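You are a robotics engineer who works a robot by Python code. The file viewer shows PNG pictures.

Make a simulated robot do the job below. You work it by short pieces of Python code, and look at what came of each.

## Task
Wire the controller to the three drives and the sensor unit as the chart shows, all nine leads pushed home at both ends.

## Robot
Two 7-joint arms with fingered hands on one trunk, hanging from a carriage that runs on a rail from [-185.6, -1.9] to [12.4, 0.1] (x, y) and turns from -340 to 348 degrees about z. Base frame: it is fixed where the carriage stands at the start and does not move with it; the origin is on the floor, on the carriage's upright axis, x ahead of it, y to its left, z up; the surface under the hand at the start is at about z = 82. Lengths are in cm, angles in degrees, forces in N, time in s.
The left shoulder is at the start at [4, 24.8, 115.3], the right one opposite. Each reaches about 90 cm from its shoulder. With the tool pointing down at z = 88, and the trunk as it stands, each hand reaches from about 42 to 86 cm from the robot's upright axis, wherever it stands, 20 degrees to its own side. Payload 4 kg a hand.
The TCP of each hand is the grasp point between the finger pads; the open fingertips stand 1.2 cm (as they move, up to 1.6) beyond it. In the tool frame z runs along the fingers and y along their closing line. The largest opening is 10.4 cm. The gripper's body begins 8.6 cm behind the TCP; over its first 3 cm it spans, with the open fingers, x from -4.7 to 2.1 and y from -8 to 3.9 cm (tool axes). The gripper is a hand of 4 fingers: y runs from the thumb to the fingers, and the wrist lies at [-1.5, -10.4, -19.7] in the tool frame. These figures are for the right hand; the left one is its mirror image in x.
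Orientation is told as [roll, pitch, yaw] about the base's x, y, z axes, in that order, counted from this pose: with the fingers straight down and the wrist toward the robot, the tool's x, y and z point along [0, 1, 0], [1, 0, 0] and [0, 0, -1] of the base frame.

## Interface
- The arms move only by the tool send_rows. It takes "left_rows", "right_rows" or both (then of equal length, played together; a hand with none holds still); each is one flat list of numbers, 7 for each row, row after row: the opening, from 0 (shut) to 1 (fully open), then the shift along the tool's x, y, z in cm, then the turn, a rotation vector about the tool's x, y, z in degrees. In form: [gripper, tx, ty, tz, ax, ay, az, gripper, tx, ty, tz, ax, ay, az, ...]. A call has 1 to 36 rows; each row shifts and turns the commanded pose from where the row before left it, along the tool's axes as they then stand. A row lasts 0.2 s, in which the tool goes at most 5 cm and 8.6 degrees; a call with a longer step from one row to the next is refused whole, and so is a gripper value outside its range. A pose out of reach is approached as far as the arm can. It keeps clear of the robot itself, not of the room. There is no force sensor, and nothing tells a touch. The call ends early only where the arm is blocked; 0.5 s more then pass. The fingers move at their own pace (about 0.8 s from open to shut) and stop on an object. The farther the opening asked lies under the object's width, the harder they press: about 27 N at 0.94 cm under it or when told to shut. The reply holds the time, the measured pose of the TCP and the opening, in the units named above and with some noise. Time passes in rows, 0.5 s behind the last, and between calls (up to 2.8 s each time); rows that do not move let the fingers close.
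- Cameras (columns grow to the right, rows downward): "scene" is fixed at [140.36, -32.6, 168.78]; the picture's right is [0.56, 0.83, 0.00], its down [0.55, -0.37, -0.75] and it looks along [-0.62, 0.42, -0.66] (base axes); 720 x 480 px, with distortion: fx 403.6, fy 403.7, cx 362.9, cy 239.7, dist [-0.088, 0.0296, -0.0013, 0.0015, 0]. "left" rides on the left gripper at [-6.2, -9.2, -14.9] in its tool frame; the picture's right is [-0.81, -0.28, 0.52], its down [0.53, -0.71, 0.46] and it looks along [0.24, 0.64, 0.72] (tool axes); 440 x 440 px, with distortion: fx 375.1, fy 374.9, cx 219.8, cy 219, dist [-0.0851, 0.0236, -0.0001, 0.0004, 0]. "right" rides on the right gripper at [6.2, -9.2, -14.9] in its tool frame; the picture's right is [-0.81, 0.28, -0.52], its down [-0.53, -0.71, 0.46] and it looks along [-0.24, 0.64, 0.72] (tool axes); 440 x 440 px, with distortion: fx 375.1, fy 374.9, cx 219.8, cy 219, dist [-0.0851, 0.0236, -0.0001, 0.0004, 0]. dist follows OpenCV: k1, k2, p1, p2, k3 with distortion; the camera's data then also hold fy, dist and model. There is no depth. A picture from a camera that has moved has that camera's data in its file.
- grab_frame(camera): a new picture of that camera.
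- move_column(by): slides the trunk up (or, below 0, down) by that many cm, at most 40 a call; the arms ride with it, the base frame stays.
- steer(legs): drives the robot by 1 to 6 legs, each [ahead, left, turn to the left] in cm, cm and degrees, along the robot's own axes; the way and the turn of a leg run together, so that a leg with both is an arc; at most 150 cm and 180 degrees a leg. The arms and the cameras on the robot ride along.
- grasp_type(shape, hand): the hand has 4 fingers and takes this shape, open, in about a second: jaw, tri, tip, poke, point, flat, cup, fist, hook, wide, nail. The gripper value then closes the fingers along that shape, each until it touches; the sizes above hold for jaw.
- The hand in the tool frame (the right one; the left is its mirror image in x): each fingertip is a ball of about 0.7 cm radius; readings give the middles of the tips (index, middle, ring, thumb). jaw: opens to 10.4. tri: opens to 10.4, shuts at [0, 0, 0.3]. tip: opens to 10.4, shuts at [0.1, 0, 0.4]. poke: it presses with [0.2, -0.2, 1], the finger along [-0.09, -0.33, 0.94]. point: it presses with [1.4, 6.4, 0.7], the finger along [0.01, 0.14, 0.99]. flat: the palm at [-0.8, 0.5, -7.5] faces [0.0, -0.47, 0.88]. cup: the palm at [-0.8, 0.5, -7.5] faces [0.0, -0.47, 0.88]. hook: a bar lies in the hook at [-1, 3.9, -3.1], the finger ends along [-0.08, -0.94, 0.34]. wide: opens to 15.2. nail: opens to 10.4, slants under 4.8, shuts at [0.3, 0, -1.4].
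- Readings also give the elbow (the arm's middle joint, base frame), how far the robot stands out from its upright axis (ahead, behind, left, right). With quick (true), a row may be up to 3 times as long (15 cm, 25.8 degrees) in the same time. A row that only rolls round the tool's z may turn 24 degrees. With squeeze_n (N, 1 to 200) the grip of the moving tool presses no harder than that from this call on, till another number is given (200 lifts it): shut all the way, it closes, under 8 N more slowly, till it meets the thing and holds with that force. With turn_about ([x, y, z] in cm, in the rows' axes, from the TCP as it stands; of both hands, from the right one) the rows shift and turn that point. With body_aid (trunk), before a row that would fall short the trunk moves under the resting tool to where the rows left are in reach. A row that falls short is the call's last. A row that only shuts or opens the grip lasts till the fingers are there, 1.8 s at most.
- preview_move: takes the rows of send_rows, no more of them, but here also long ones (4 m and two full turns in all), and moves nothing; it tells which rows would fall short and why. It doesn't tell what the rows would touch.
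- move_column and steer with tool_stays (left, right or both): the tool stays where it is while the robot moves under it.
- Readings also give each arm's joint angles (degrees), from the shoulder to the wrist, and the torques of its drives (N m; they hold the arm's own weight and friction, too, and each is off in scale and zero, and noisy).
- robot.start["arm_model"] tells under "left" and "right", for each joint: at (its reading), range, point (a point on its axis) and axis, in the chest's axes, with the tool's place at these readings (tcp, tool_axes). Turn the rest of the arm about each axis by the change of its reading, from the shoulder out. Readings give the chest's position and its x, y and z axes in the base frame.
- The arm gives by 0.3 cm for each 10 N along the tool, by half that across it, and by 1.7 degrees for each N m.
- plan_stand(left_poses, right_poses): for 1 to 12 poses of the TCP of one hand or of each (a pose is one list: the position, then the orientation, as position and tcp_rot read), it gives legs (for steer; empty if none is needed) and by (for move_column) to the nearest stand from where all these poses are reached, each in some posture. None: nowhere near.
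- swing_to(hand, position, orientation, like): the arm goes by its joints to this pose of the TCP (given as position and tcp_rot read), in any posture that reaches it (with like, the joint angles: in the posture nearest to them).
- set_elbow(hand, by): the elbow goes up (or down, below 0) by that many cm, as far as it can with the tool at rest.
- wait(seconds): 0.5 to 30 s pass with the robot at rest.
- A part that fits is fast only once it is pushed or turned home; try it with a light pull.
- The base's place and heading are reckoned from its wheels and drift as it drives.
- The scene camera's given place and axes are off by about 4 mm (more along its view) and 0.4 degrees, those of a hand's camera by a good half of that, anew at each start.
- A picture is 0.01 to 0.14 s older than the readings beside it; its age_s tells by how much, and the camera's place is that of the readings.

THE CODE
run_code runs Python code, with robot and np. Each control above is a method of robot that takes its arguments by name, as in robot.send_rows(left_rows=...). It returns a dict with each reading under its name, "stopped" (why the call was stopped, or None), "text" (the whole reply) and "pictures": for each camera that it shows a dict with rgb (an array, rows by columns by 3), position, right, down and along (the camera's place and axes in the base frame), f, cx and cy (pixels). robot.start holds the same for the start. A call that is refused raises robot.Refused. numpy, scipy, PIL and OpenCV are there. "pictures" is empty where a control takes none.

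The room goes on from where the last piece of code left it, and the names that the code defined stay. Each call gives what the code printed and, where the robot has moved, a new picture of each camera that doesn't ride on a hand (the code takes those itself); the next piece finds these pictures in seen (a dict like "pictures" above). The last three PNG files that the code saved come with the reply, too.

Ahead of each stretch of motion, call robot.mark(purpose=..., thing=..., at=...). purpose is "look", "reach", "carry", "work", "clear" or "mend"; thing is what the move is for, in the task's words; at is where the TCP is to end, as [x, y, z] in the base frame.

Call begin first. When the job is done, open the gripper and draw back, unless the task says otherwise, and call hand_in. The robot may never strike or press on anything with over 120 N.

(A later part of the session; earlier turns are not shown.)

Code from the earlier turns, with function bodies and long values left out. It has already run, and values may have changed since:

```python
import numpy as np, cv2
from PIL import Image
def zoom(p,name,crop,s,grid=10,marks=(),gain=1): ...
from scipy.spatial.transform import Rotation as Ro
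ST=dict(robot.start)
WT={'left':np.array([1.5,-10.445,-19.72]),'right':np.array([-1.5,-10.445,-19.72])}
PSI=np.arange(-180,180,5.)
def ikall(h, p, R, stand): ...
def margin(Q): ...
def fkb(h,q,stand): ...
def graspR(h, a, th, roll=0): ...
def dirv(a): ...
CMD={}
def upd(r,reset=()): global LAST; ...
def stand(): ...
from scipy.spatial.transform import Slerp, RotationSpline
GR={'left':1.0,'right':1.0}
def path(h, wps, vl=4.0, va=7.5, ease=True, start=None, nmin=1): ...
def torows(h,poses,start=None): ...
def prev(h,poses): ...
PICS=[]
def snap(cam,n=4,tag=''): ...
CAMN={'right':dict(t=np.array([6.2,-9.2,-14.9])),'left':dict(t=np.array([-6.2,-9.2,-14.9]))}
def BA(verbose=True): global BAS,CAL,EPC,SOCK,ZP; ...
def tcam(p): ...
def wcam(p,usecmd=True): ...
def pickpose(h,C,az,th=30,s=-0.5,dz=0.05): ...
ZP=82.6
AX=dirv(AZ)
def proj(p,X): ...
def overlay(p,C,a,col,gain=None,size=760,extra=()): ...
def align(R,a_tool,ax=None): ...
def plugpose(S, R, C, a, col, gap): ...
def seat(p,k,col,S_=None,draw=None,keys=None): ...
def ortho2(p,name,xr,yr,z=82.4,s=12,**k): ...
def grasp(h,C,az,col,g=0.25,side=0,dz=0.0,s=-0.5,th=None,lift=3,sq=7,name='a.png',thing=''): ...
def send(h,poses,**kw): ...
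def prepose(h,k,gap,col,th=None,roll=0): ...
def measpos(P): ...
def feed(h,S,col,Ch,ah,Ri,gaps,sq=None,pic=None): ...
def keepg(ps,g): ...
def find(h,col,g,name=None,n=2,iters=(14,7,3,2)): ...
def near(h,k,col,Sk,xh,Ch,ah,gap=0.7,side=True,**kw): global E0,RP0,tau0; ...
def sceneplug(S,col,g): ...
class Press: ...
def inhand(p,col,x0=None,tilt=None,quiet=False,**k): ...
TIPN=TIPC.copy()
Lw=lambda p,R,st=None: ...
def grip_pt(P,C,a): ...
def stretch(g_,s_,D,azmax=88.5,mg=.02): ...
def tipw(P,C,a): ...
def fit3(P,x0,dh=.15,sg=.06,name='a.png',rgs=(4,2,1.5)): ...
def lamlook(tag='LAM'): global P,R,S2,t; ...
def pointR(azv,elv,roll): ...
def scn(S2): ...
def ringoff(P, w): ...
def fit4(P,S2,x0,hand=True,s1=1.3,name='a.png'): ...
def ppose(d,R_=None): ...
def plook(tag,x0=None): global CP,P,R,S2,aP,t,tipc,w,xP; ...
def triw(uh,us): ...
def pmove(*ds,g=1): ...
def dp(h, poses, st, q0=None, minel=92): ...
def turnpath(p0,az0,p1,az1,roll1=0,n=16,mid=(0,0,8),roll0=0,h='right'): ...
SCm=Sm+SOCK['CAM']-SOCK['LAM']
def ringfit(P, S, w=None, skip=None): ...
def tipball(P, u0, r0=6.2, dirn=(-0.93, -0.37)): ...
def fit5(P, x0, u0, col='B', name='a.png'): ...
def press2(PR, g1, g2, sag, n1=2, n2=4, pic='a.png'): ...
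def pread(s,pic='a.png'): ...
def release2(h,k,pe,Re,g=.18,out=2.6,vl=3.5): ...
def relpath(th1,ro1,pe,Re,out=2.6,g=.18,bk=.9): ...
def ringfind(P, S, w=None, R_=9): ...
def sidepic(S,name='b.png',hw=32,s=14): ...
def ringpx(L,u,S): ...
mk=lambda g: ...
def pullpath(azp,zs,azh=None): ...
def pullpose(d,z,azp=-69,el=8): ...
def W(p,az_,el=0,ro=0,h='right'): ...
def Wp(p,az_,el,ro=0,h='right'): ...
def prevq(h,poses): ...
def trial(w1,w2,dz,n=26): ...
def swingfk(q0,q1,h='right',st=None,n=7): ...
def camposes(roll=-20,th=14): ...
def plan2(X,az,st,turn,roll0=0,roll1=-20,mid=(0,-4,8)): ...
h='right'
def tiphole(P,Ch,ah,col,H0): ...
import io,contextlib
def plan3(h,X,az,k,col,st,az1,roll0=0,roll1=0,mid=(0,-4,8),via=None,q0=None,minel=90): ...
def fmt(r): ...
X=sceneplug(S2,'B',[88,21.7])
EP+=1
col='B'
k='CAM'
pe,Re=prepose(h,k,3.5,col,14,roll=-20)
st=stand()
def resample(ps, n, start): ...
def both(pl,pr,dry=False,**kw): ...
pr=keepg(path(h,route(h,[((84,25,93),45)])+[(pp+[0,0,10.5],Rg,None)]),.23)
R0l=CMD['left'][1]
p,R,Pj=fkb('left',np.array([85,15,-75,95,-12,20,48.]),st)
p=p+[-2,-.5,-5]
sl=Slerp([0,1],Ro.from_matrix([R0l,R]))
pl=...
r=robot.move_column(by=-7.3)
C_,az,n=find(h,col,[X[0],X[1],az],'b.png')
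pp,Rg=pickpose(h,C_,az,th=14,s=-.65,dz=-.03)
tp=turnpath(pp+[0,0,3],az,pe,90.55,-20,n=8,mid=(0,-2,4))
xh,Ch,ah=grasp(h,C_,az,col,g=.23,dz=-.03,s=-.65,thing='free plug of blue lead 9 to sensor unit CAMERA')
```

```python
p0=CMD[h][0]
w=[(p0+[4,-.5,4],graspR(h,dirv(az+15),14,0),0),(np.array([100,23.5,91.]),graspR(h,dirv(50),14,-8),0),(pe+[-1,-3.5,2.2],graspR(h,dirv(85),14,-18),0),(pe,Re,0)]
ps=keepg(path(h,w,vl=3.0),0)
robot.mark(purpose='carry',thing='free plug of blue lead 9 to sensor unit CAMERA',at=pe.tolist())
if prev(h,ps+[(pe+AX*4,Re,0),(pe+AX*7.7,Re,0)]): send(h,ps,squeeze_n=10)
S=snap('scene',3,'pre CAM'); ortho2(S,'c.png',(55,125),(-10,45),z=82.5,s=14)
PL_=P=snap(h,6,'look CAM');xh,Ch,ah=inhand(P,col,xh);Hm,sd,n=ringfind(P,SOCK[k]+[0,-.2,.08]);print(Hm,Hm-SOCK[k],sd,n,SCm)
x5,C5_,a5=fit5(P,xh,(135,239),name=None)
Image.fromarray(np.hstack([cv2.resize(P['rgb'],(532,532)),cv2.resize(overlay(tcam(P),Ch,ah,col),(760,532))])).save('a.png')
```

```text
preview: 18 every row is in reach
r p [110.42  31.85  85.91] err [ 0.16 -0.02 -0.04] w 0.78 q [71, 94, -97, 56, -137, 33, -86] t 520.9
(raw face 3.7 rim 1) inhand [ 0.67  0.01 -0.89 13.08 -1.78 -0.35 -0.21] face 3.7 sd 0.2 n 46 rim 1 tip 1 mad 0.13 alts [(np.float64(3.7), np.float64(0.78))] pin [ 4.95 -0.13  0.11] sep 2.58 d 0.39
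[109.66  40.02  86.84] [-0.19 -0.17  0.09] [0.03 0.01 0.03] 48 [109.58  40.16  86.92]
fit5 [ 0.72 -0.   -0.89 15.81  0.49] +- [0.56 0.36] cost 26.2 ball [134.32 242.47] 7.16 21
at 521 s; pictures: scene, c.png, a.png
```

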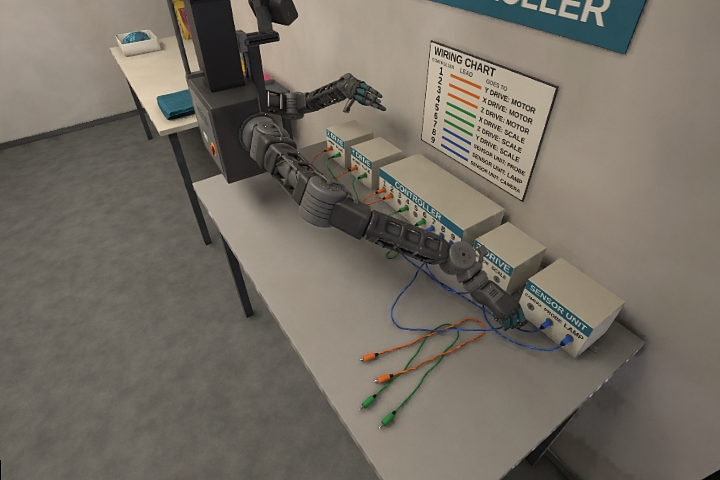

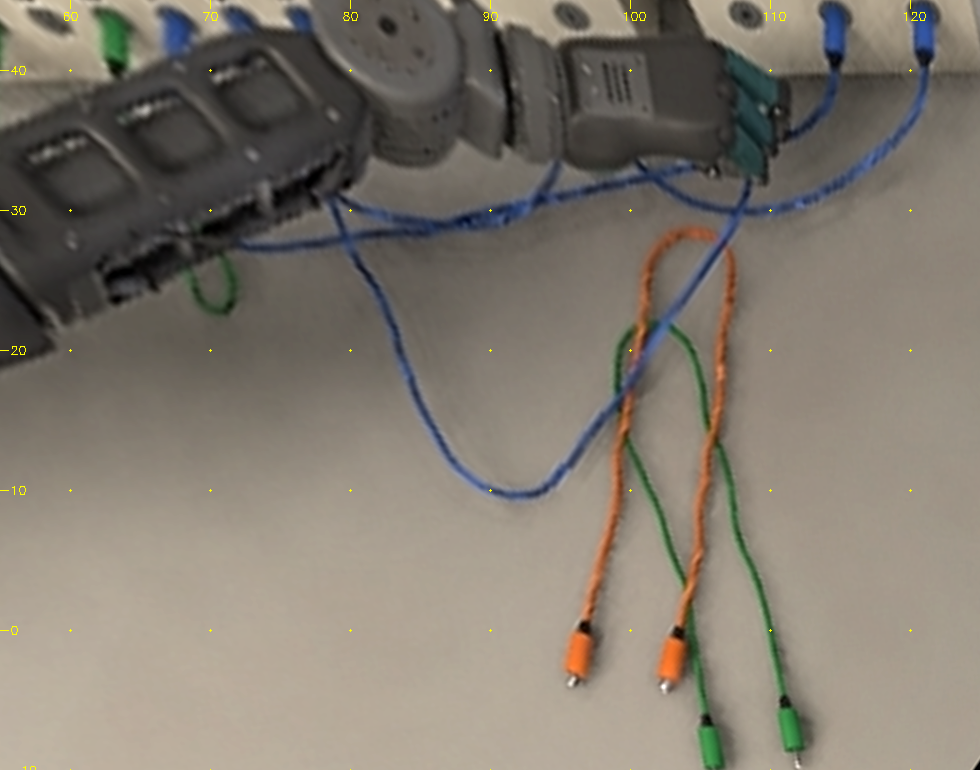

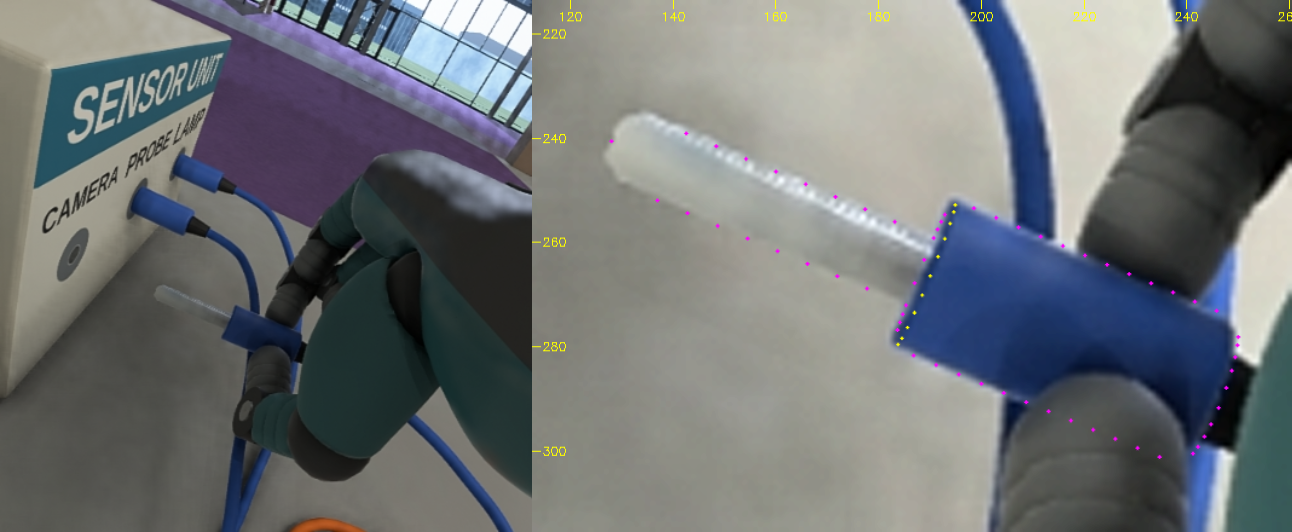

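```python
Ch=(Ch+C5_)/2;ah=(ah+a5)/np.linalg.norm(ah+a5);print(Ch,ah)
Sk=Hm-(measpos(P)-P['cmd'][0])
Rt=align(CMD[h][1],ah);print('cam at end',plugpose(Sk,Rt,Ch,ah,col,-3.4)+Rt@np.array([6.2,-9.2,-14.9]))
robot.mark(purpose='carry',thing='blue lead 9 into sensor unit CAMERA',at=plugpose(Sk,Rt,Ch,ah,col,0).tolist())
Ri,r2=near(h,k,col,Sk,xh,Ch,ah,side=False)
P=PICS[-1]
H2,tip=tiphole(P,Ch,ah,col,Hm)
x5,C5_,a5=fit5(P,r2[0],(134,242),name=None)
w_=wcam(P,False);zoom(P,'b.png',(80,190,260,320),6,gain=1.6,grid=20,marks=[proj(w_,H2),proj(w_,H2-.7*AX),proj(w_,H2-2*AX),proj(w_,tip)]);
```

```text
[ 0.69  0.   -0.89] [ 0.97 -0.01  0.25]
cam at end [95.92 40.88 97.83]
r p [110.17  34.45  85.95] err [ 0.1  -0.08 -0.  ] w 0.83 q [71, 90, -95, 53, -137, 34, -87] t 521.8
(raw face 3.3 rim 1) inhand [ 0.67  0.01 -0.9  13.41 -1.65 -0.36  0.12] face 3.3 sd 0.2 n 51 rim 1 tip 1 mad 0.15 alts [(np.float64(3.3), np.float64(1.06))] pin [ 4.95 -0.12  0.12] sep 2.58 d 0.37
err look [-0.   -0.05 -0.08] near [-0.   -0.07 -0.05] pin moved (base) [-0.1  -0.02  0.06]
hole now-before [0.02 0.02 0.03] [0.04 0.01 0.03] 48 tip-hole [-0.02 -0.    0.  ] gap 0.7360526256912103 | with former hole [-0.   -0.    0.03]
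fit5 [ 0.69  0.   -0.9  14.12 -0.39] +- [2.63 1.64] cost 31.0 ball [134.49 242.17] 7.07 20
at 522 s; pictures: scene, a.png, b.png
```

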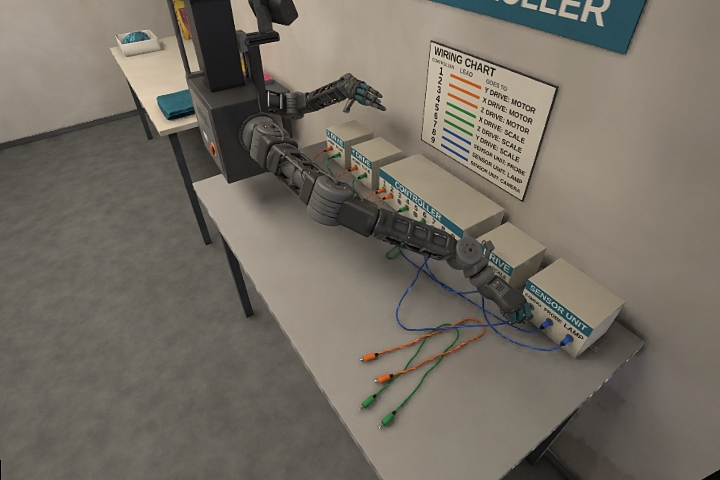

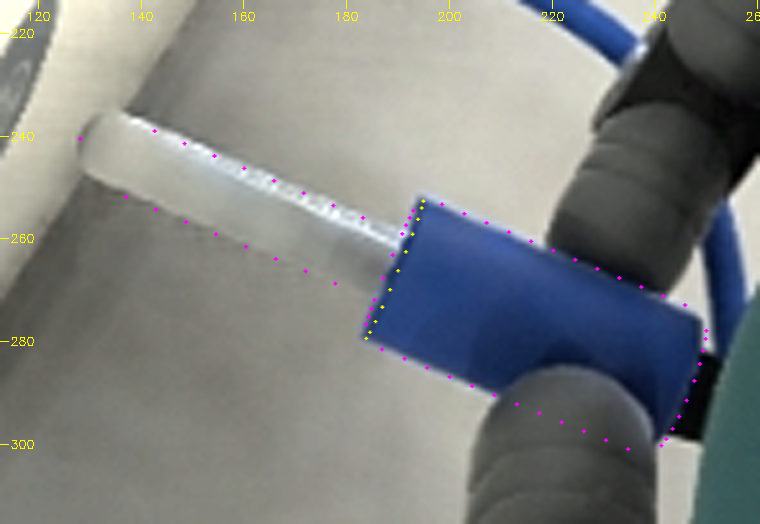

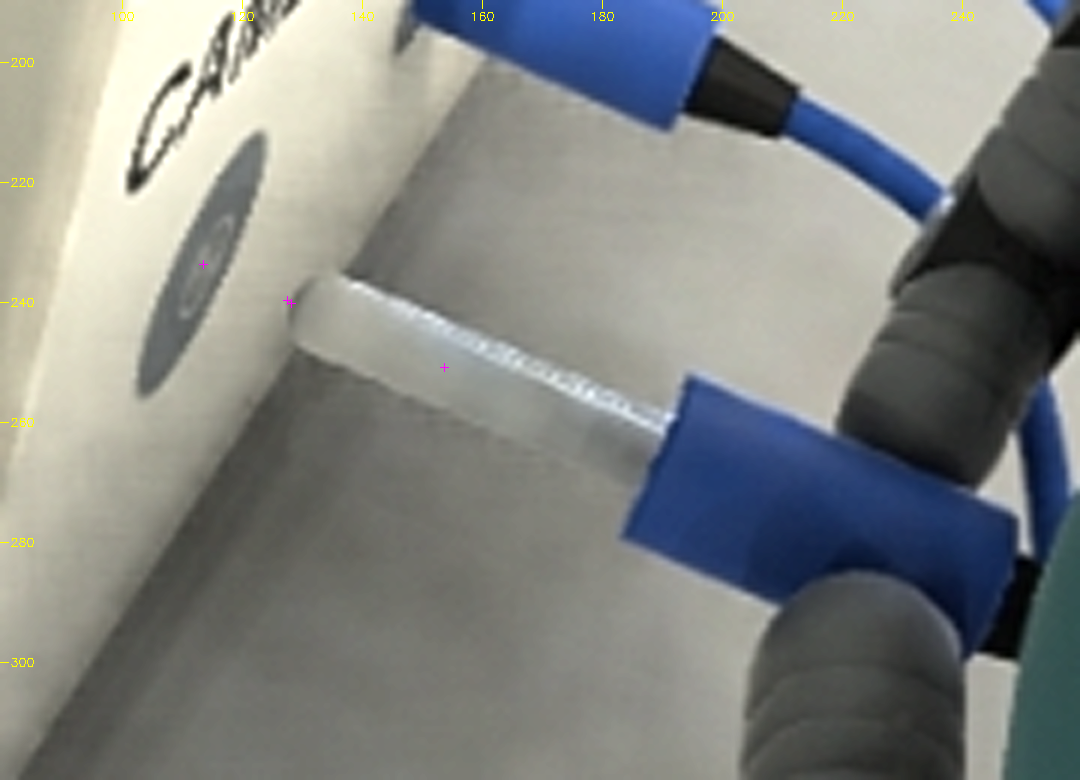

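```python
o0=np.array([0.01,0,-.01])
robot.mark(purpose='work',thing='push blue lead 9 home in sensor unit CAMERA',at=plugpose(Sk,Ri,Ch,ah,col,-3).tolist())
d,F=feed(h,Sk+o0,col,Ch,ah,Ri,(.35,0,-.3,-.6,-1.0));print(d,F)
zoom(PICS[-1],'b.png',(110,190,290,320),6,gain=1.6,grid=20)
PR=Press(h,col,Sk,Ch,ah,Ri,PL_,-1.0,zt=.38);PR.o=o0;PR.e=PR.lat(PICS[-1]);print(PR.e)
```

```text
r p [109.97  36.19  85.8 ] err [-0.09 -0.04 -0.14] w 0.84 q [71, 87, -95, 50, -136, 34, -88] t 523.1
force [ 2.3  0.5 -2.4] cmd depth 1.00 lag -0.02 shift 0.00 -> depth 0.98 of 3.00
0.9804360959397693 0.472408994549022
[-0.1  0.  -0.1]
at 523 s; pictures: scene, b.png
```

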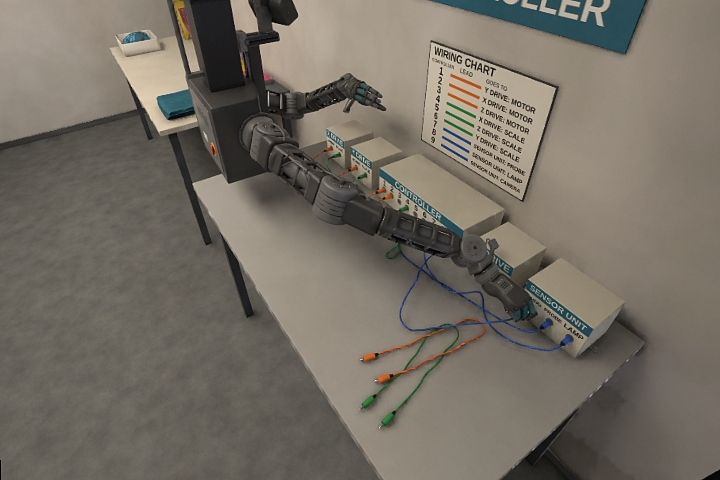

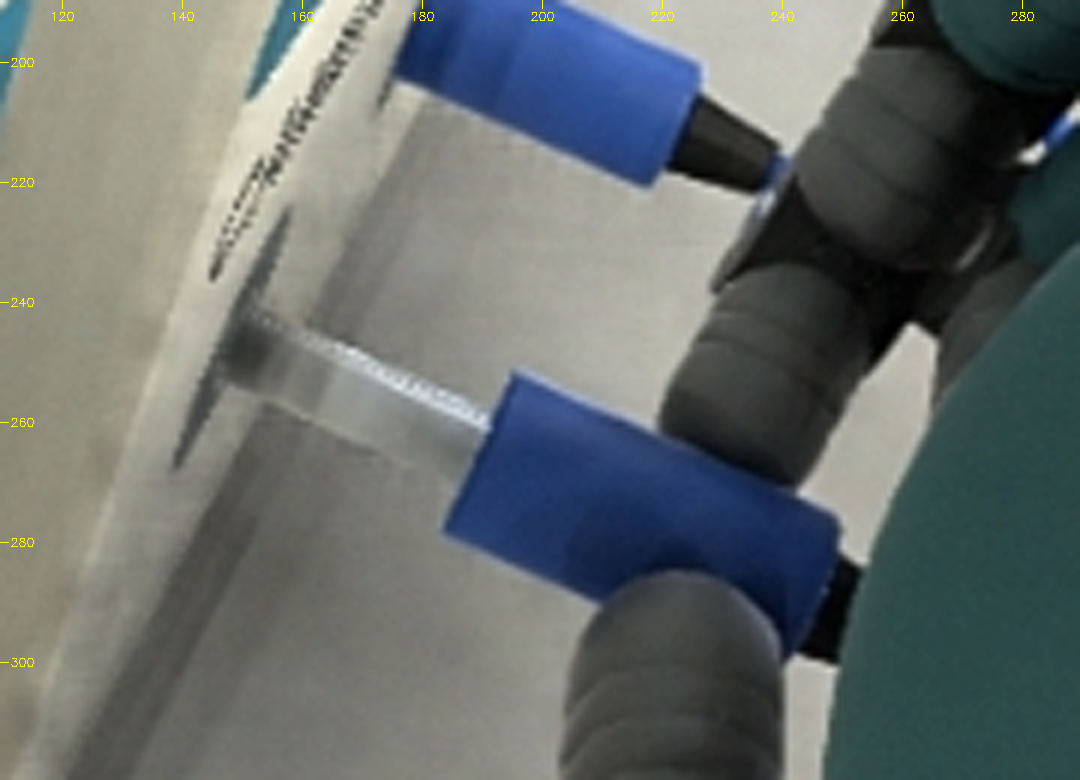

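```python
PR.e*=.7
press2(PR,-1.85,-4.1,np.array([-.14,0,.13]));print(PR.F)
```

```text
r p [110.19  38.45  85.86] err [ 0.24 -0.88 -0.27] w 0.75 q [72, 82, -94, 44, -135, 35, -90] t 524.7
force [  2.6 -11.1  -3.7] cmd 4.10 lag -0.82 sh -0.34 -> depth 2.94 of 3.00 lateral [-0.01  0.    0.05] sep 2.11
-11.144959046984377
at 525 s; pictures: scene, a.png
```

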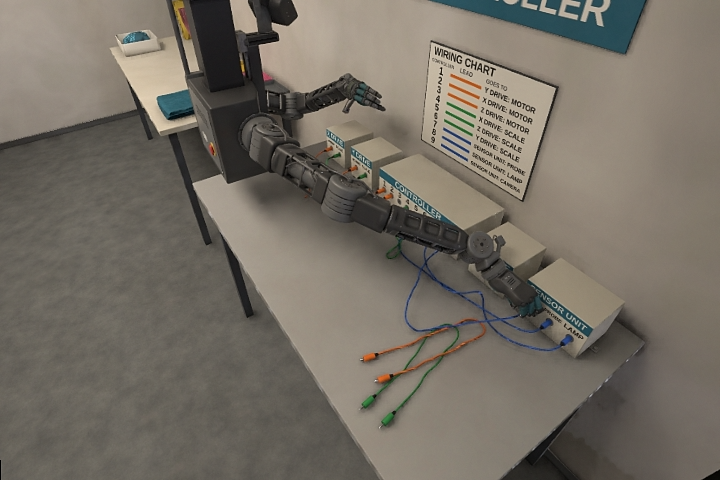

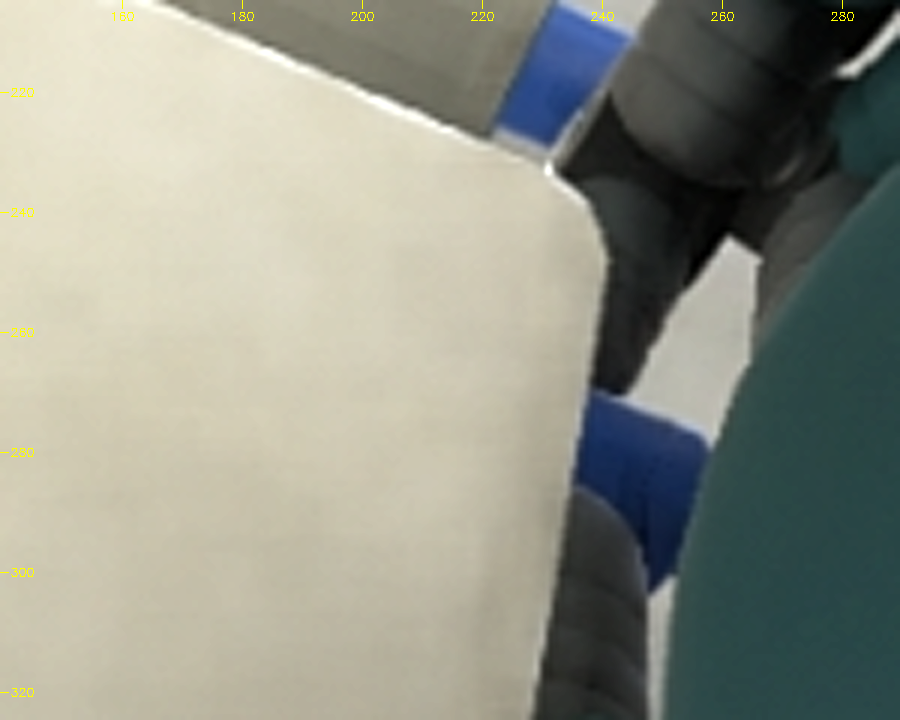

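```python
d0=PR.d;PR.go(PR.g-.5,np.array([-.1,0,.06]),n=2);print(PR.F)
if PR.d-d0<.12 and PR.F<-14.5:
    robot.mark(purpose='work',thing='light pull on blue lead 9 at sensor unit CAMERA',at=(CMD[h][0]-1.9*AX).tolist());PR.pull();print(PR.F)
```

```text
r p [110.    38.67  85.78] err [ 0.16 -1.16 -0.41] w 0.76 q [72, 81, -94, 42, -134, 35, -91] t 525.4
force [  4.  -12.4  -6.3] cmd 4.60 lag -1.12 sh nan -> depth 3.14 of 3.00 lateral [-0.09  0.    0.02] sep 2.11
-12.420647883595386
at 525 s; pictures: scene, a.png
```

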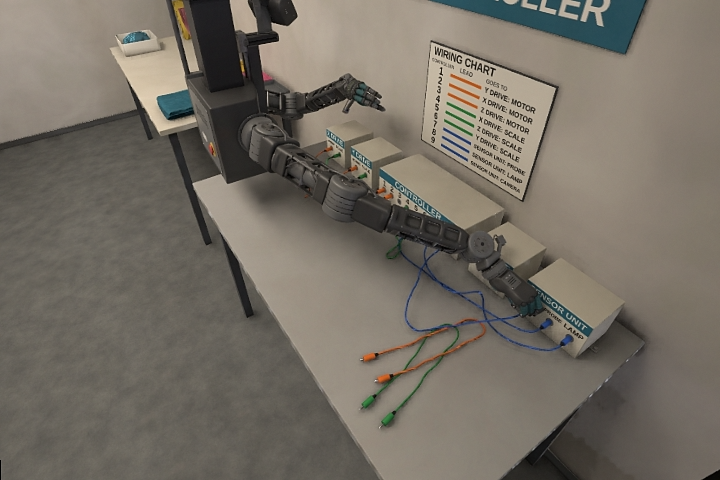

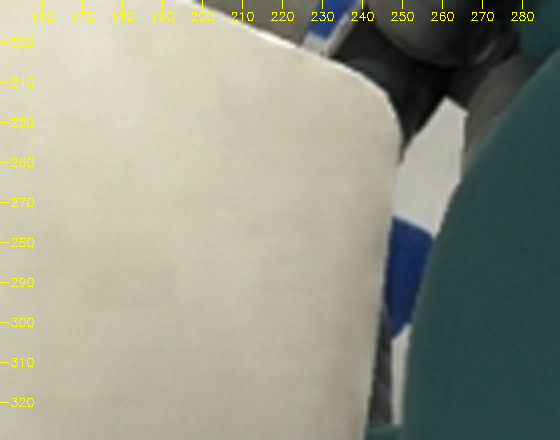

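```python
d0=PR.d;PR.go(PR.g-.3,np.array([0,0,.04]),n=1);print(PR.F)
if PR.d-d0<.13:
    PR.slip+=max(0,PR.d-3.0);PR.d=min(PR.d,3.0)
    robot.mark(purpose='work',thing='light pull on blue lead 9 at sensor unit CAMERA',at=(CMD[h][0]-1.9*AX).tolist())
    g=-(PR.d+PR.slip-.15-.6);PR.go(g,-PR.e*.5+(PR.lag-.33)*np.array([-.17,0,.2]),n=2);print(PR.F)
```

```text
r p [110.06  38.72  85.71] err [ 0.22 -1.41 -0.52] w 0.73 q [72, 80, -93, 42, -134, 35, -91] t 526.0
force [  2.6 -15.6  -4.7] cmd 4.90 lag -1.40 sh nan -> depth 3.16 of 3.00 lateral [-0.02  0.    0.01] sep 2.11
-15.665205644910786
r p [110.2   38.43  85.71] err [ 0.04  0.45 -0.17] w 0.72 q [71, 83, -93, 45, -134, 34, -90] t 526.8
force [ 3.3  4.1 -2.5] cmd 2.75 lag 0.44 sh -0.22 -> depth 2.97 of 3.00 lateral [ 0.07  0.   -0.08] sep 2.13
4.077424806470867
at 527 s; pictures: scene, a.png
```

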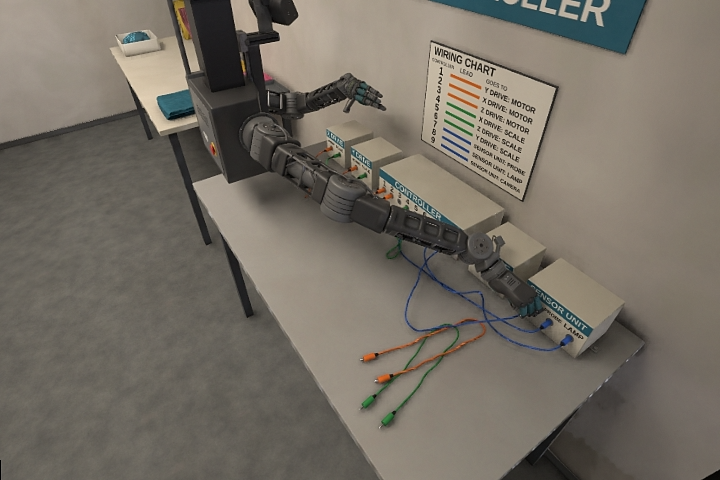

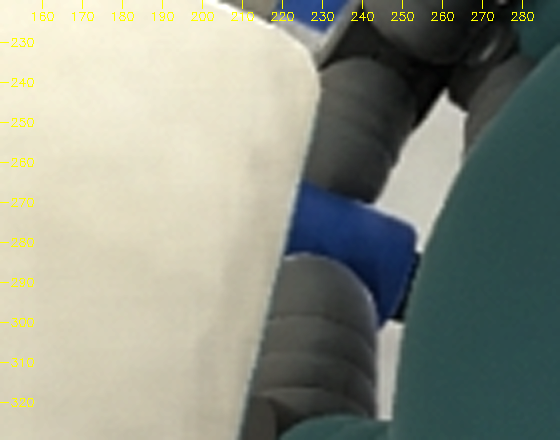

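```python
release2(h,k,CMD[h][0]+[-3,-6.5,6],graspR(h,AX,20,-15),g=.16)
P=snap(h,4,'after CAM');seat(P,k,col,{k:H2},draw='b.png')
Image.fromarray(cv2.resize(P['rgb'],(880,880),interpolation=cv2.INTER_CUBIC)).save('a.png')
S2=snap('scene',3,'after CAM');ortho2(S2,'c.png',(55,125),(-10,45),z=82.5,s=14);
```

```text
preview: 7 every row is in reach
r p [107.01  31.56  91.72] err [-0.15  0.08 -0.16] w 1.71 q [78, 103, -91, 69, -128, 38, -97] t 528.7
seat CAM gap -0.04 [6.23 5.84 0.12 0.06] n 44 mad 0.32 mean -0.12
at 529 s; pictures: scene, b.png, a.png, c.png
```

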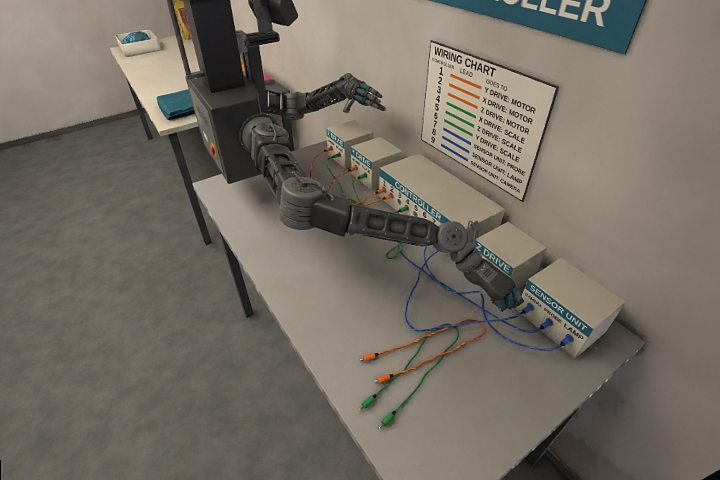

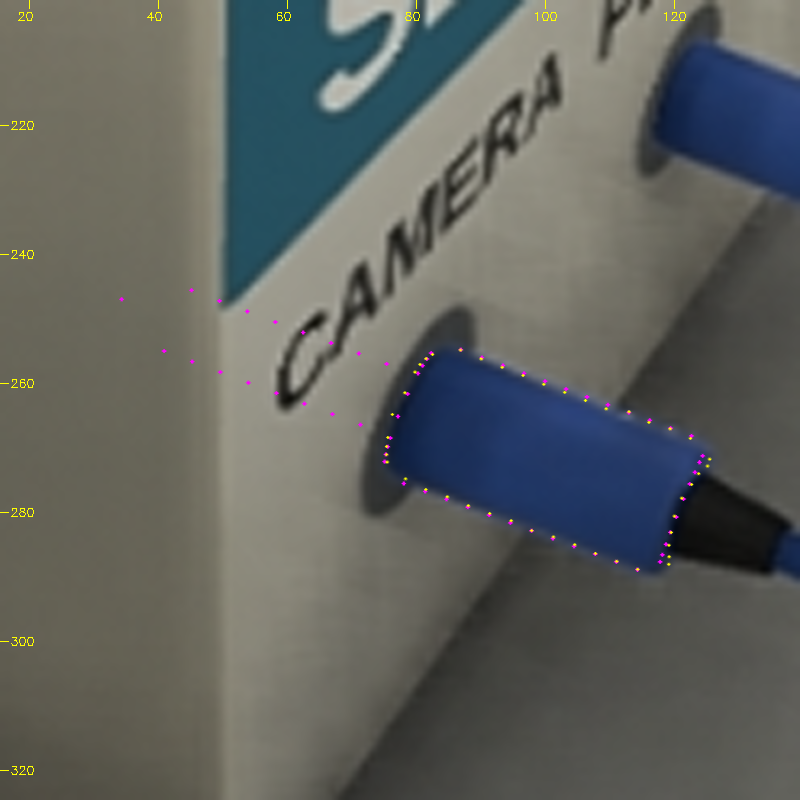

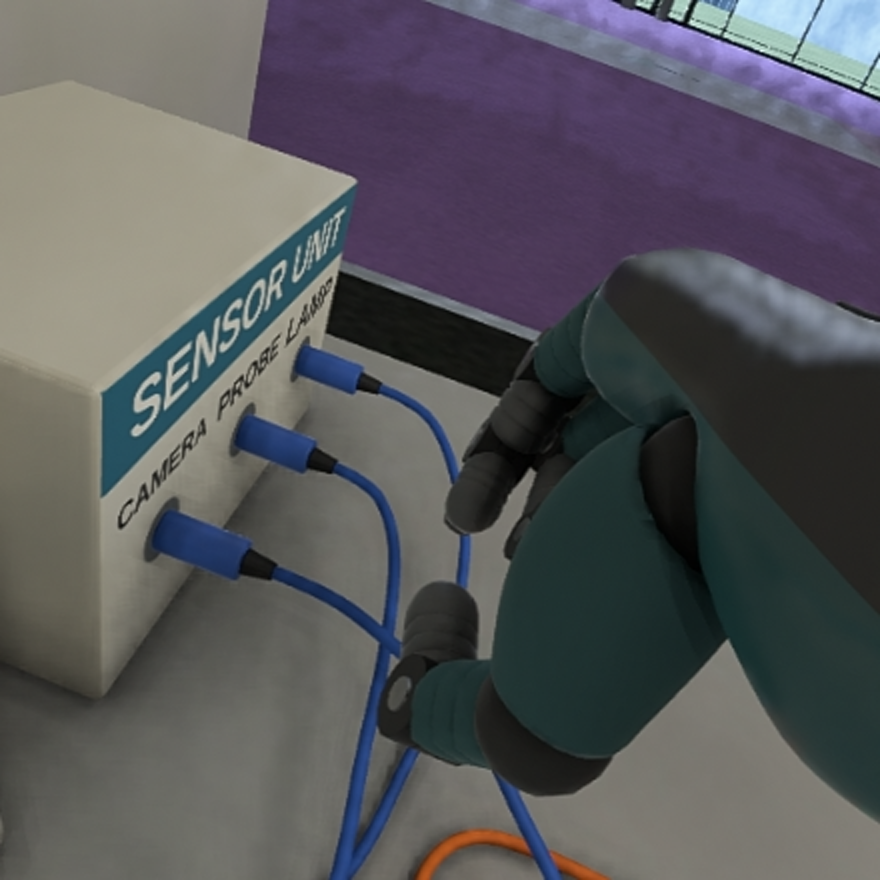

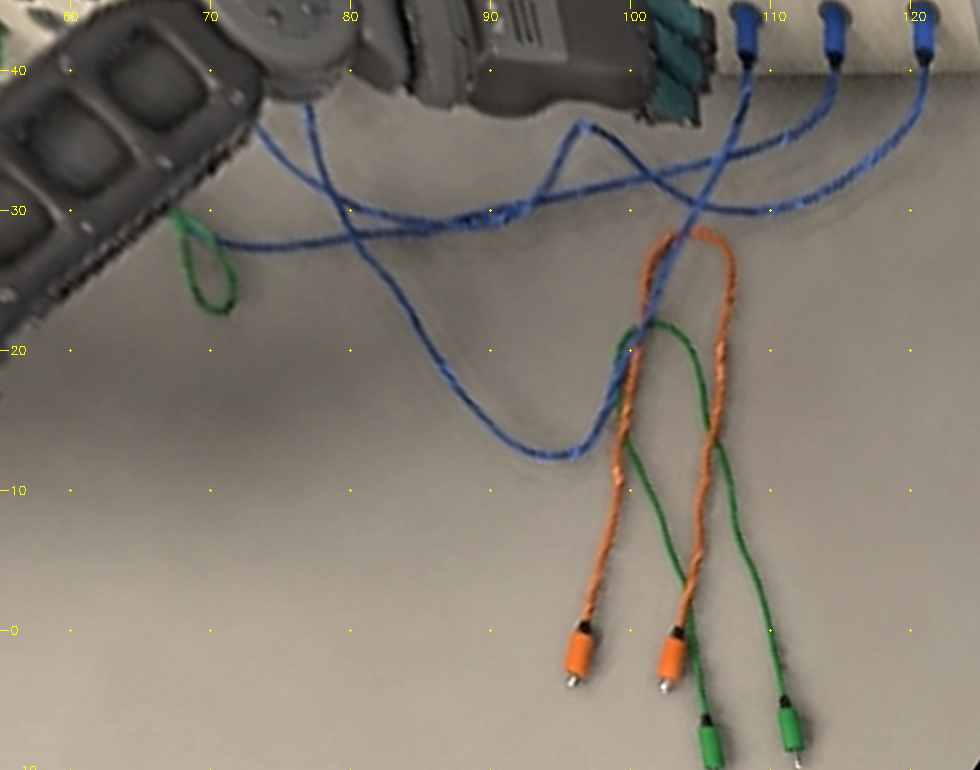

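```python
print(CAL)
pk=np.array([72,12,102.]);Rk=graspR('right',dirv(85),14,0)
ps=path('right',[(CMD['right'][0]+[-9,-6,5],graspR('right',dirv(90),18,-10),.25),(pk,Rk,.4)],vl=4.5)
robot.mark(purpose='clear',thing='blue lead 9',at=pk.tolist())
if prev('right',ps):
    send('right',ps)
    robot.mark(purpose='reach',thing='orange lead 3',at=[96.3,-1.6,82])
    r=robot.move_column(by=10);upd(r,['left','right']);st=stand();print(st,ST['stands out'])
    for h_ in ('left','right'):
        p,R,Pj=fkb(h_,np.array(ST[h_+'_joint angles']),st)
        print(h_,[(round(np.hypot(v[0]-st[0],v[1]-st[1])),round(np.degrees(np.arctan2(v[1]-st[1],v[0]-st[0]))),round(v[2])) for v in (Pj[3],Pj[5],p,p+R@CAMN[h_]['t'])])
```

```text
{'scene': array([-0.11,  0.19, -0.3 ,  0.32,  0.18,  0.13]), 'left': array([ 0.17, -0.23, -0.  ,  0.07, -0.14,  0.01]), 'right': array([-0.05,  0.06,  0.07,  0.01,  0.11, -0.04])}
preview: 11 right hand would fall short: row 11 (row 11: joint 2, 4 at its end (1 is at the shoulder); short by 1.2 cm and 0.0 degrees; the last pose is in reach with the trunk moved by -5.0 cm; with body_aid the robot looks for a place from which the rows are in reach)
at 529 s; pictures: scene
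```

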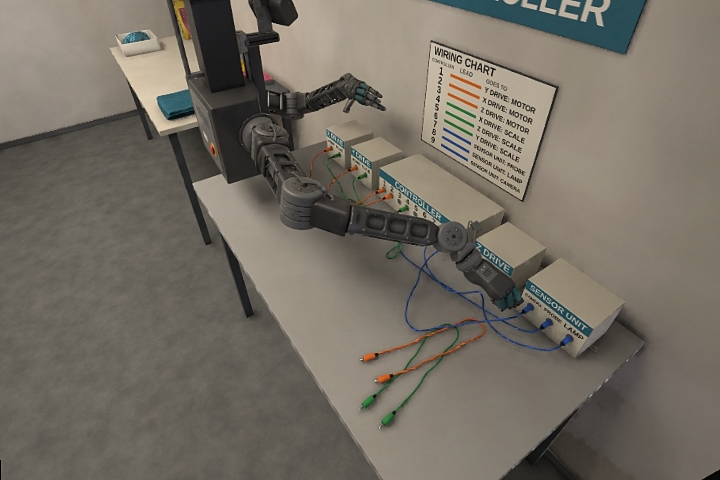

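```python
pk=np.array([78,24,99.]);Rk=graspR('right',dirv(100),14,0)
ps=path('right',[(CMD['right'][0]+[-9,-4,4.5],graspR('right',dirv(92),18,-10),.25),(pk,Rk,.4)],vl=4.5)
robot.mark(purpose='clear',thing='blue lead 9',at=pk.tolist())
if prev('right',ps):
    send('right',ps)
    robot.mark(purpose='reach',thing='orange lead 3',at=[96.3,-1.6,82])
    r=robot.move_column(by=10);upd(r,['left','right']);st=stand();print(st,ST['stands out'])
    for h_ in ('left','right'):
        p,R,Pj=fkb(h_,np.array(ST[h_+'_joint angles']),st)
        print(h_,[(round(np.hypot(v[0]-st[0],v[1]-st[1])),round(np.degrees(np.arctan2(v[1]-st[1],v[0]-st[0]))),round(v[2])) for v in (Pj[3],Pj[5],p,p+R@CAMN[h_]['t'])])
    Pr=snap('right',4,'overview');Image.fromarray(cv2.resize(Pr['rgb'],(880,880),interpolation=cv2.INTER_CUBIC)).save('a.png')
```

```text
preview: 9 every row is in reach
r p [77.82 23.96 98.99] err [-0.18 -0.04 -0.01] w 4.11 q [80, 136, -75, 129, -113, 70, -97] t 530.9
(12.07, 0.05, np.float64(87.8394606476708), 122.02) [50.7, 23.2, 35.5, 71.6]
left [(44, 129, 108), (45, 87, 123), (49, 60, 124), (42, 79, 117)]
right [(52, -21, 126), (59, 16, 128), (70, 20, 109), (62, 24, 125)]
at 533 s; pictures: scene, a.png
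```

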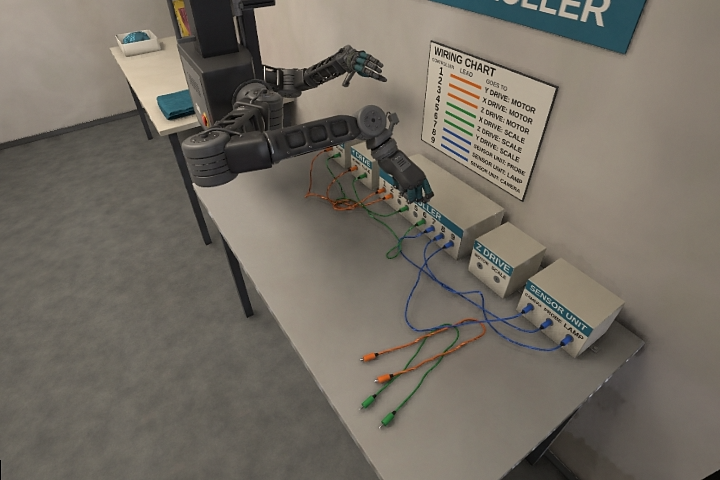

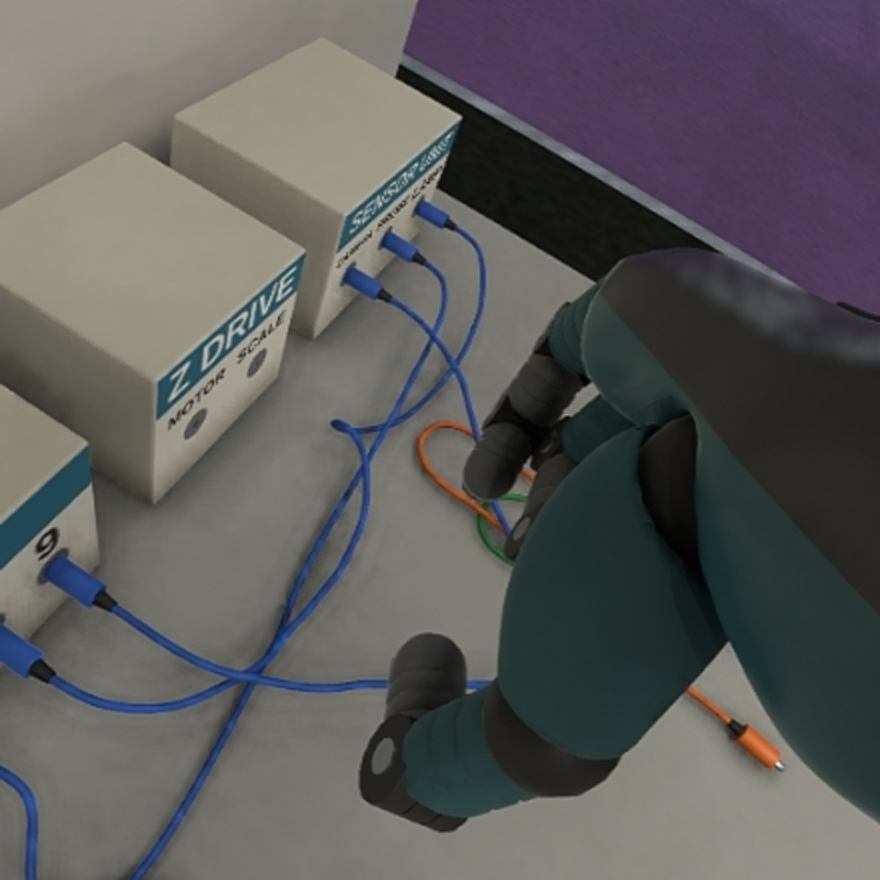

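```python
r=robot.steer(legs=[[0,0,-156]]);upd(r,['left','right']);EP+=1;print(r['stopped'],stand())
r=robot.grasp_type(shape='nail',hand='left');upd(r);GR['left']=1;print(ST['left_fingertips'],ST['left_position'],ST['left_joint angles'],ST['left_elbow'])
h='left';TIPC=TIPN*[-1,1,1]
S2=snap('scene',4,'turned');ortho2(S2,'c.png',(45,125),(-14,45),z=82.5,s=12);
```

```text
None (12.07, 0.06, np.float64(-67.48149972389353), 122.02)
[[0.04, 5.43, 0.42], [0.87, -0.37, -4.4], [2.54, -0.69, -5.18], [0.0, -5.9, 0.16]] [7.39, -48.66, 124.18] [60.7, 11.2, -56.4, 100.0, -58.8, 30.5, 76.0] [50.92, -19.3, 107.42]
at 541 s; pictures: scene, c.png
```

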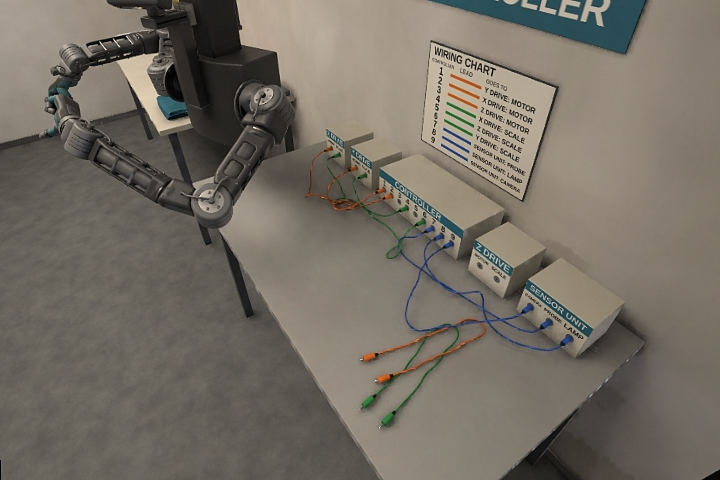

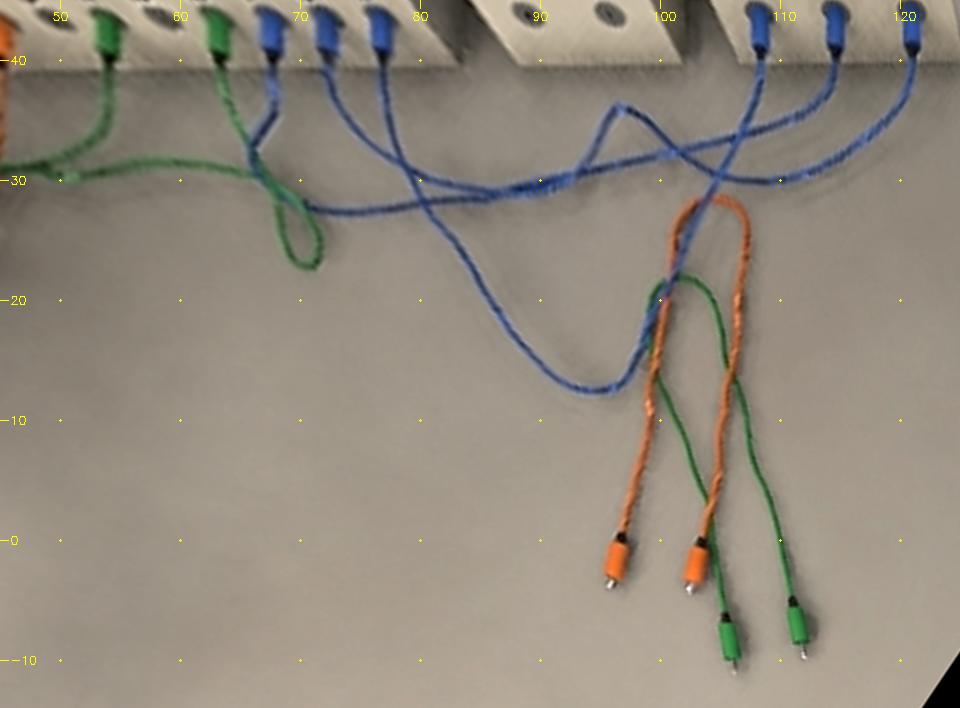

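```python
col='O';k='C3';az=-100
X=sceneplug(S2,'O',[96.3,-1.6])
pp,Rg=pickpose(h,[X[0],X[1],ZP],az,th=14,s=-.5,dz=0)
R0l=CMD[h][1];sl=Slerp([0,1],Ro.from_matrix([R0l,Rg]));print(np.degrees(Ro.from_matrix(R0l.T@Rg).magnitude()))
wr=[(np.array([45,-50,116.]),sl(.4).as_matrix(),.7),(np.array([80,-26,101.]),sl(.8).as_matrix(),.35),(pp+[-1,-2,7],Rg,.23),(pp+[0,0,3],Rg,.23)]
psr=path(h,wr,vl=4.6,va=8);print(len(psr),prevq(h,psr))
def sparse(ps,n): return [ps[i] for i in np.linspace(0,len(ps)-1,n+1)[1:].round().astype(int)]
pe,Re=prepose(h,k,3.5,col,14,roll=-4)
def WL(p,az_,ro=0,th=14): return (np.array(p,float),graspR('left',dirv(az_),th,ro),0)
for nm,w in (('cw',[WL((88,-7,88),-125),WL((70,-3,91),-175),WL((58,14,92),-230),(pe+[0,-4,2.5],Re,0),(pe,Re,0)]),
             ('ccw',[WL((88,-7,88),-70),WL((70,-3,91),-10),WL((58,14,92),50),(pe+[0,-4,2.5],Re,0),(pe,Re,0)])):
    pc=path(h,w,start=(pp+[0,0,3],Rg))
    print(nm,len(pc),prevq(h,sparse(psr,10)+[(pp,Rg,0)]+sparse(pc,22)+[(pe+AX*5.3,Re,0)]))
    with contextlib.redirect_stdout(io.StringIO()): r_=dp(h,[(p,R) for p,R,g in sparse(psr,8)+sparse(pc,12)+[(pe+AX*5.3,Re,0)]],stand(),q0=np.array(ST['left_joint angles']),minel=92)
    print(np.round(r_[0]).astype(int)[[3,7,10,13,16,19,20]])
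```

```text
scene [96.31 -1.68 82.56]
175.86601676171986
28 ok
cw 26 ok
[[ -10   86   -3  126  -14  -31  111   85   18]
 [   8  107  -65   85   42   -4  110  130   40]
 [  16  120  -71  106   25   15   95  130   27]
 [  18  130  -78  119    8   38   73  135   17]
 [   6  139  -89  127  -13   52   29  155    8]
 [  -6  126 -103  122  -22   30   -6 -180   21]
 [  -2  123 -112  116  -17   31  -17 -175   24]]
ccw 28 row 20, (row 20: joint 6, 7 at its end (1 is at the shoulder); short by 0.4 cm
[[  -3   40   11  126   29  -38   31   35   18]
 [  38   16   85   85   -6  -78  -31  -55   37]
 [ 112   -7  131  123  -46  -11  -30 -140   16]
 [ 122  -15  140  134   20   26  -54 -145    7]
 [ 118    3  125  142   39   34  -58 -145    2]
 [ 112   51  110  122   50   39  -66 -140   22]
 [ 109   59  108  116   51   41  -71 -135   28]]
at 544 s; pictures: scene
```

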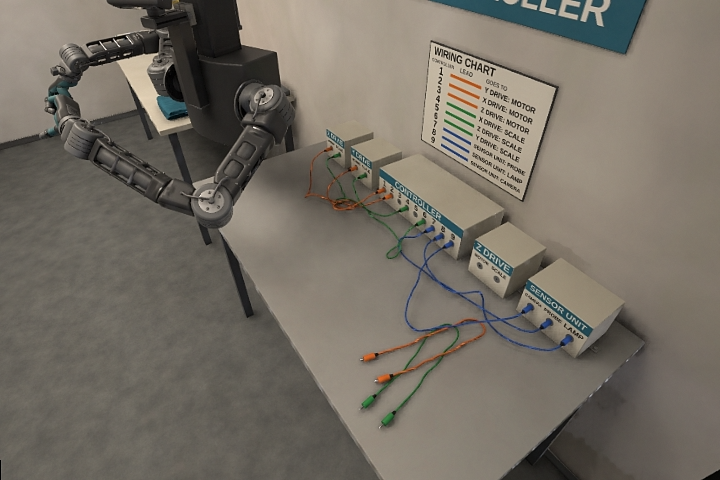

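```python
for p,R,g in psr[::3]: print(p,'z',R[:,2],'wrist',p+R@WT['left'])
print(robot.preview_move(left_rows=torows(h,psr))['text'])
Q,E=ikall(h,pe,Re,stand());m=margin(Q).max(0)
for j in range(0,len(PSI),3):
    if m[j]>0: print(PSI[j],round(m[j]),E[j])
```

```text
[  9.57 -48.87 123.86] z [-0.69 -0.7  -0.2 ] wrist [ 30.37 -40.76 122.59]
[ 22.72 -49.69 121.55] z [-0.51 -0.83 -0.22] wrist [ 39.76 -35.58 118.29]
[ 35.22 -49.97 118.69] z [-0.31 -0.9  -0.3 ] wrist [ 46.68 -31.03 115.52]
[ 47.2  -49.86 115.33] z [-0.12 -0.9  -0.42] wrist [ 52.21 -28.09 114.33]
[ 59.02 -45.06 111.19] z [ 0.01 -0.82 -0.57] wrist [ 58.18 -22.85 113.74]
[ 69.02 -37.06 106.89] z [ 0.08 -0.71 -0.7 ] wrist [ 63.78 -16.34 113.47]
[ 77.99 -28.09 102.2 ] z [ 0.1  -0.56 -0.82] wrist [ 69.64 -10.49 113.19]
[ 86.12 -18.44  97.37] z [ 0.07 -0.42 -0.9 ] wrist [ 76.46  -4.49 111.95]
[92.83 -7.97 92.13] z [ 0.   -0.3  -0.95] wrist [ 83.16   2.22 109.54]
[96.44 -1.33 84.15] z [-0.04 -0.24 -0.97] wrist [ 87.23   6.61 102.92]
every row is in reach
left fingertips at the last pose, as now bent (base frame): [[101.8, -2.3, 83.7], [96.4, 0.8, 88.4], [96.4, 2.5, 88.8], [90.6, -0.3, 83.8]]
-180.0 21 [ 62.88  15.52 138.64]
-165.0 22 [ 65.88   9.51 135.75]
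-150.0 22 [ 67.69   3.88 131.44]
-135.0 22 [ 68.16  -0.97 125.99]
-120.0 22 [ 67.28  -4.73 119.77]
-105.0 22 [ 65.11  -7.12 113.21]
-90.0 22 [ 61.78  -7.99 106.75]
-75.0 22 [ 57.53  -7.28 100.84]
-60.0 11 [52.65 -5.03 95.87]
135.0 4 [ 49.03  31.84 137.28]
150.0 11 [ 54.15  27.09 139.43]
165.0 17 [ 58.88  21.52 139.89]
at 546 s; pictures: scene
```

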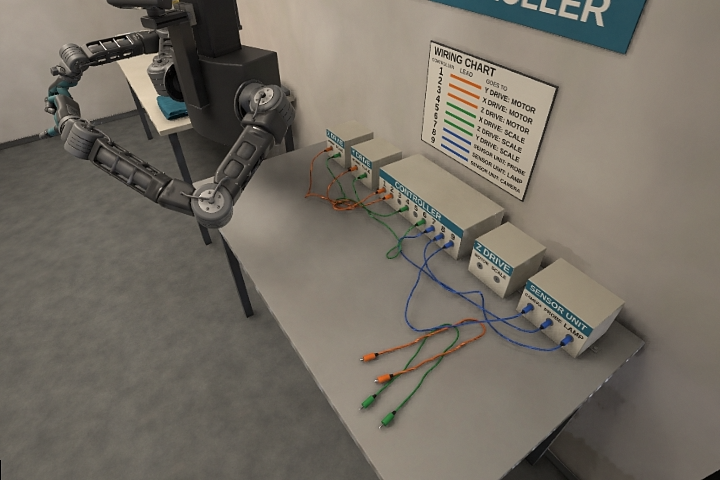

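```python
robot.mark(purpose='reach',thing='first plug of orange lead 3',at=pp.tolist())
send(h,psr);print(ST['left_elbow'],stand(),ST['left_fingertips'])
C_,az,n=find(h,col,[X[0],X[1],az],'b.png',n=6)
```

```text
l p [96.31 -1.09 83.91] err [-0.13  0.24 -0.24] w 2.27 q [5, 107, -63, 84, 29, -3, 124] t 552.2
[66.29, 17.29, 129.12] (12.09, 0.05, np.float64(-67.44845184580454), 122.05) [[-0.22, 1.83, -1.2], [0.89, -0.4, -4.8], [2.46, -0.62, -5.48], [-0.22, -1.99, -1.51]]
plug [  96.4    -1.83 -101.43] n 40 mad 0.11 mean -0.04
at 552 s; pictures: scene, b.png
```

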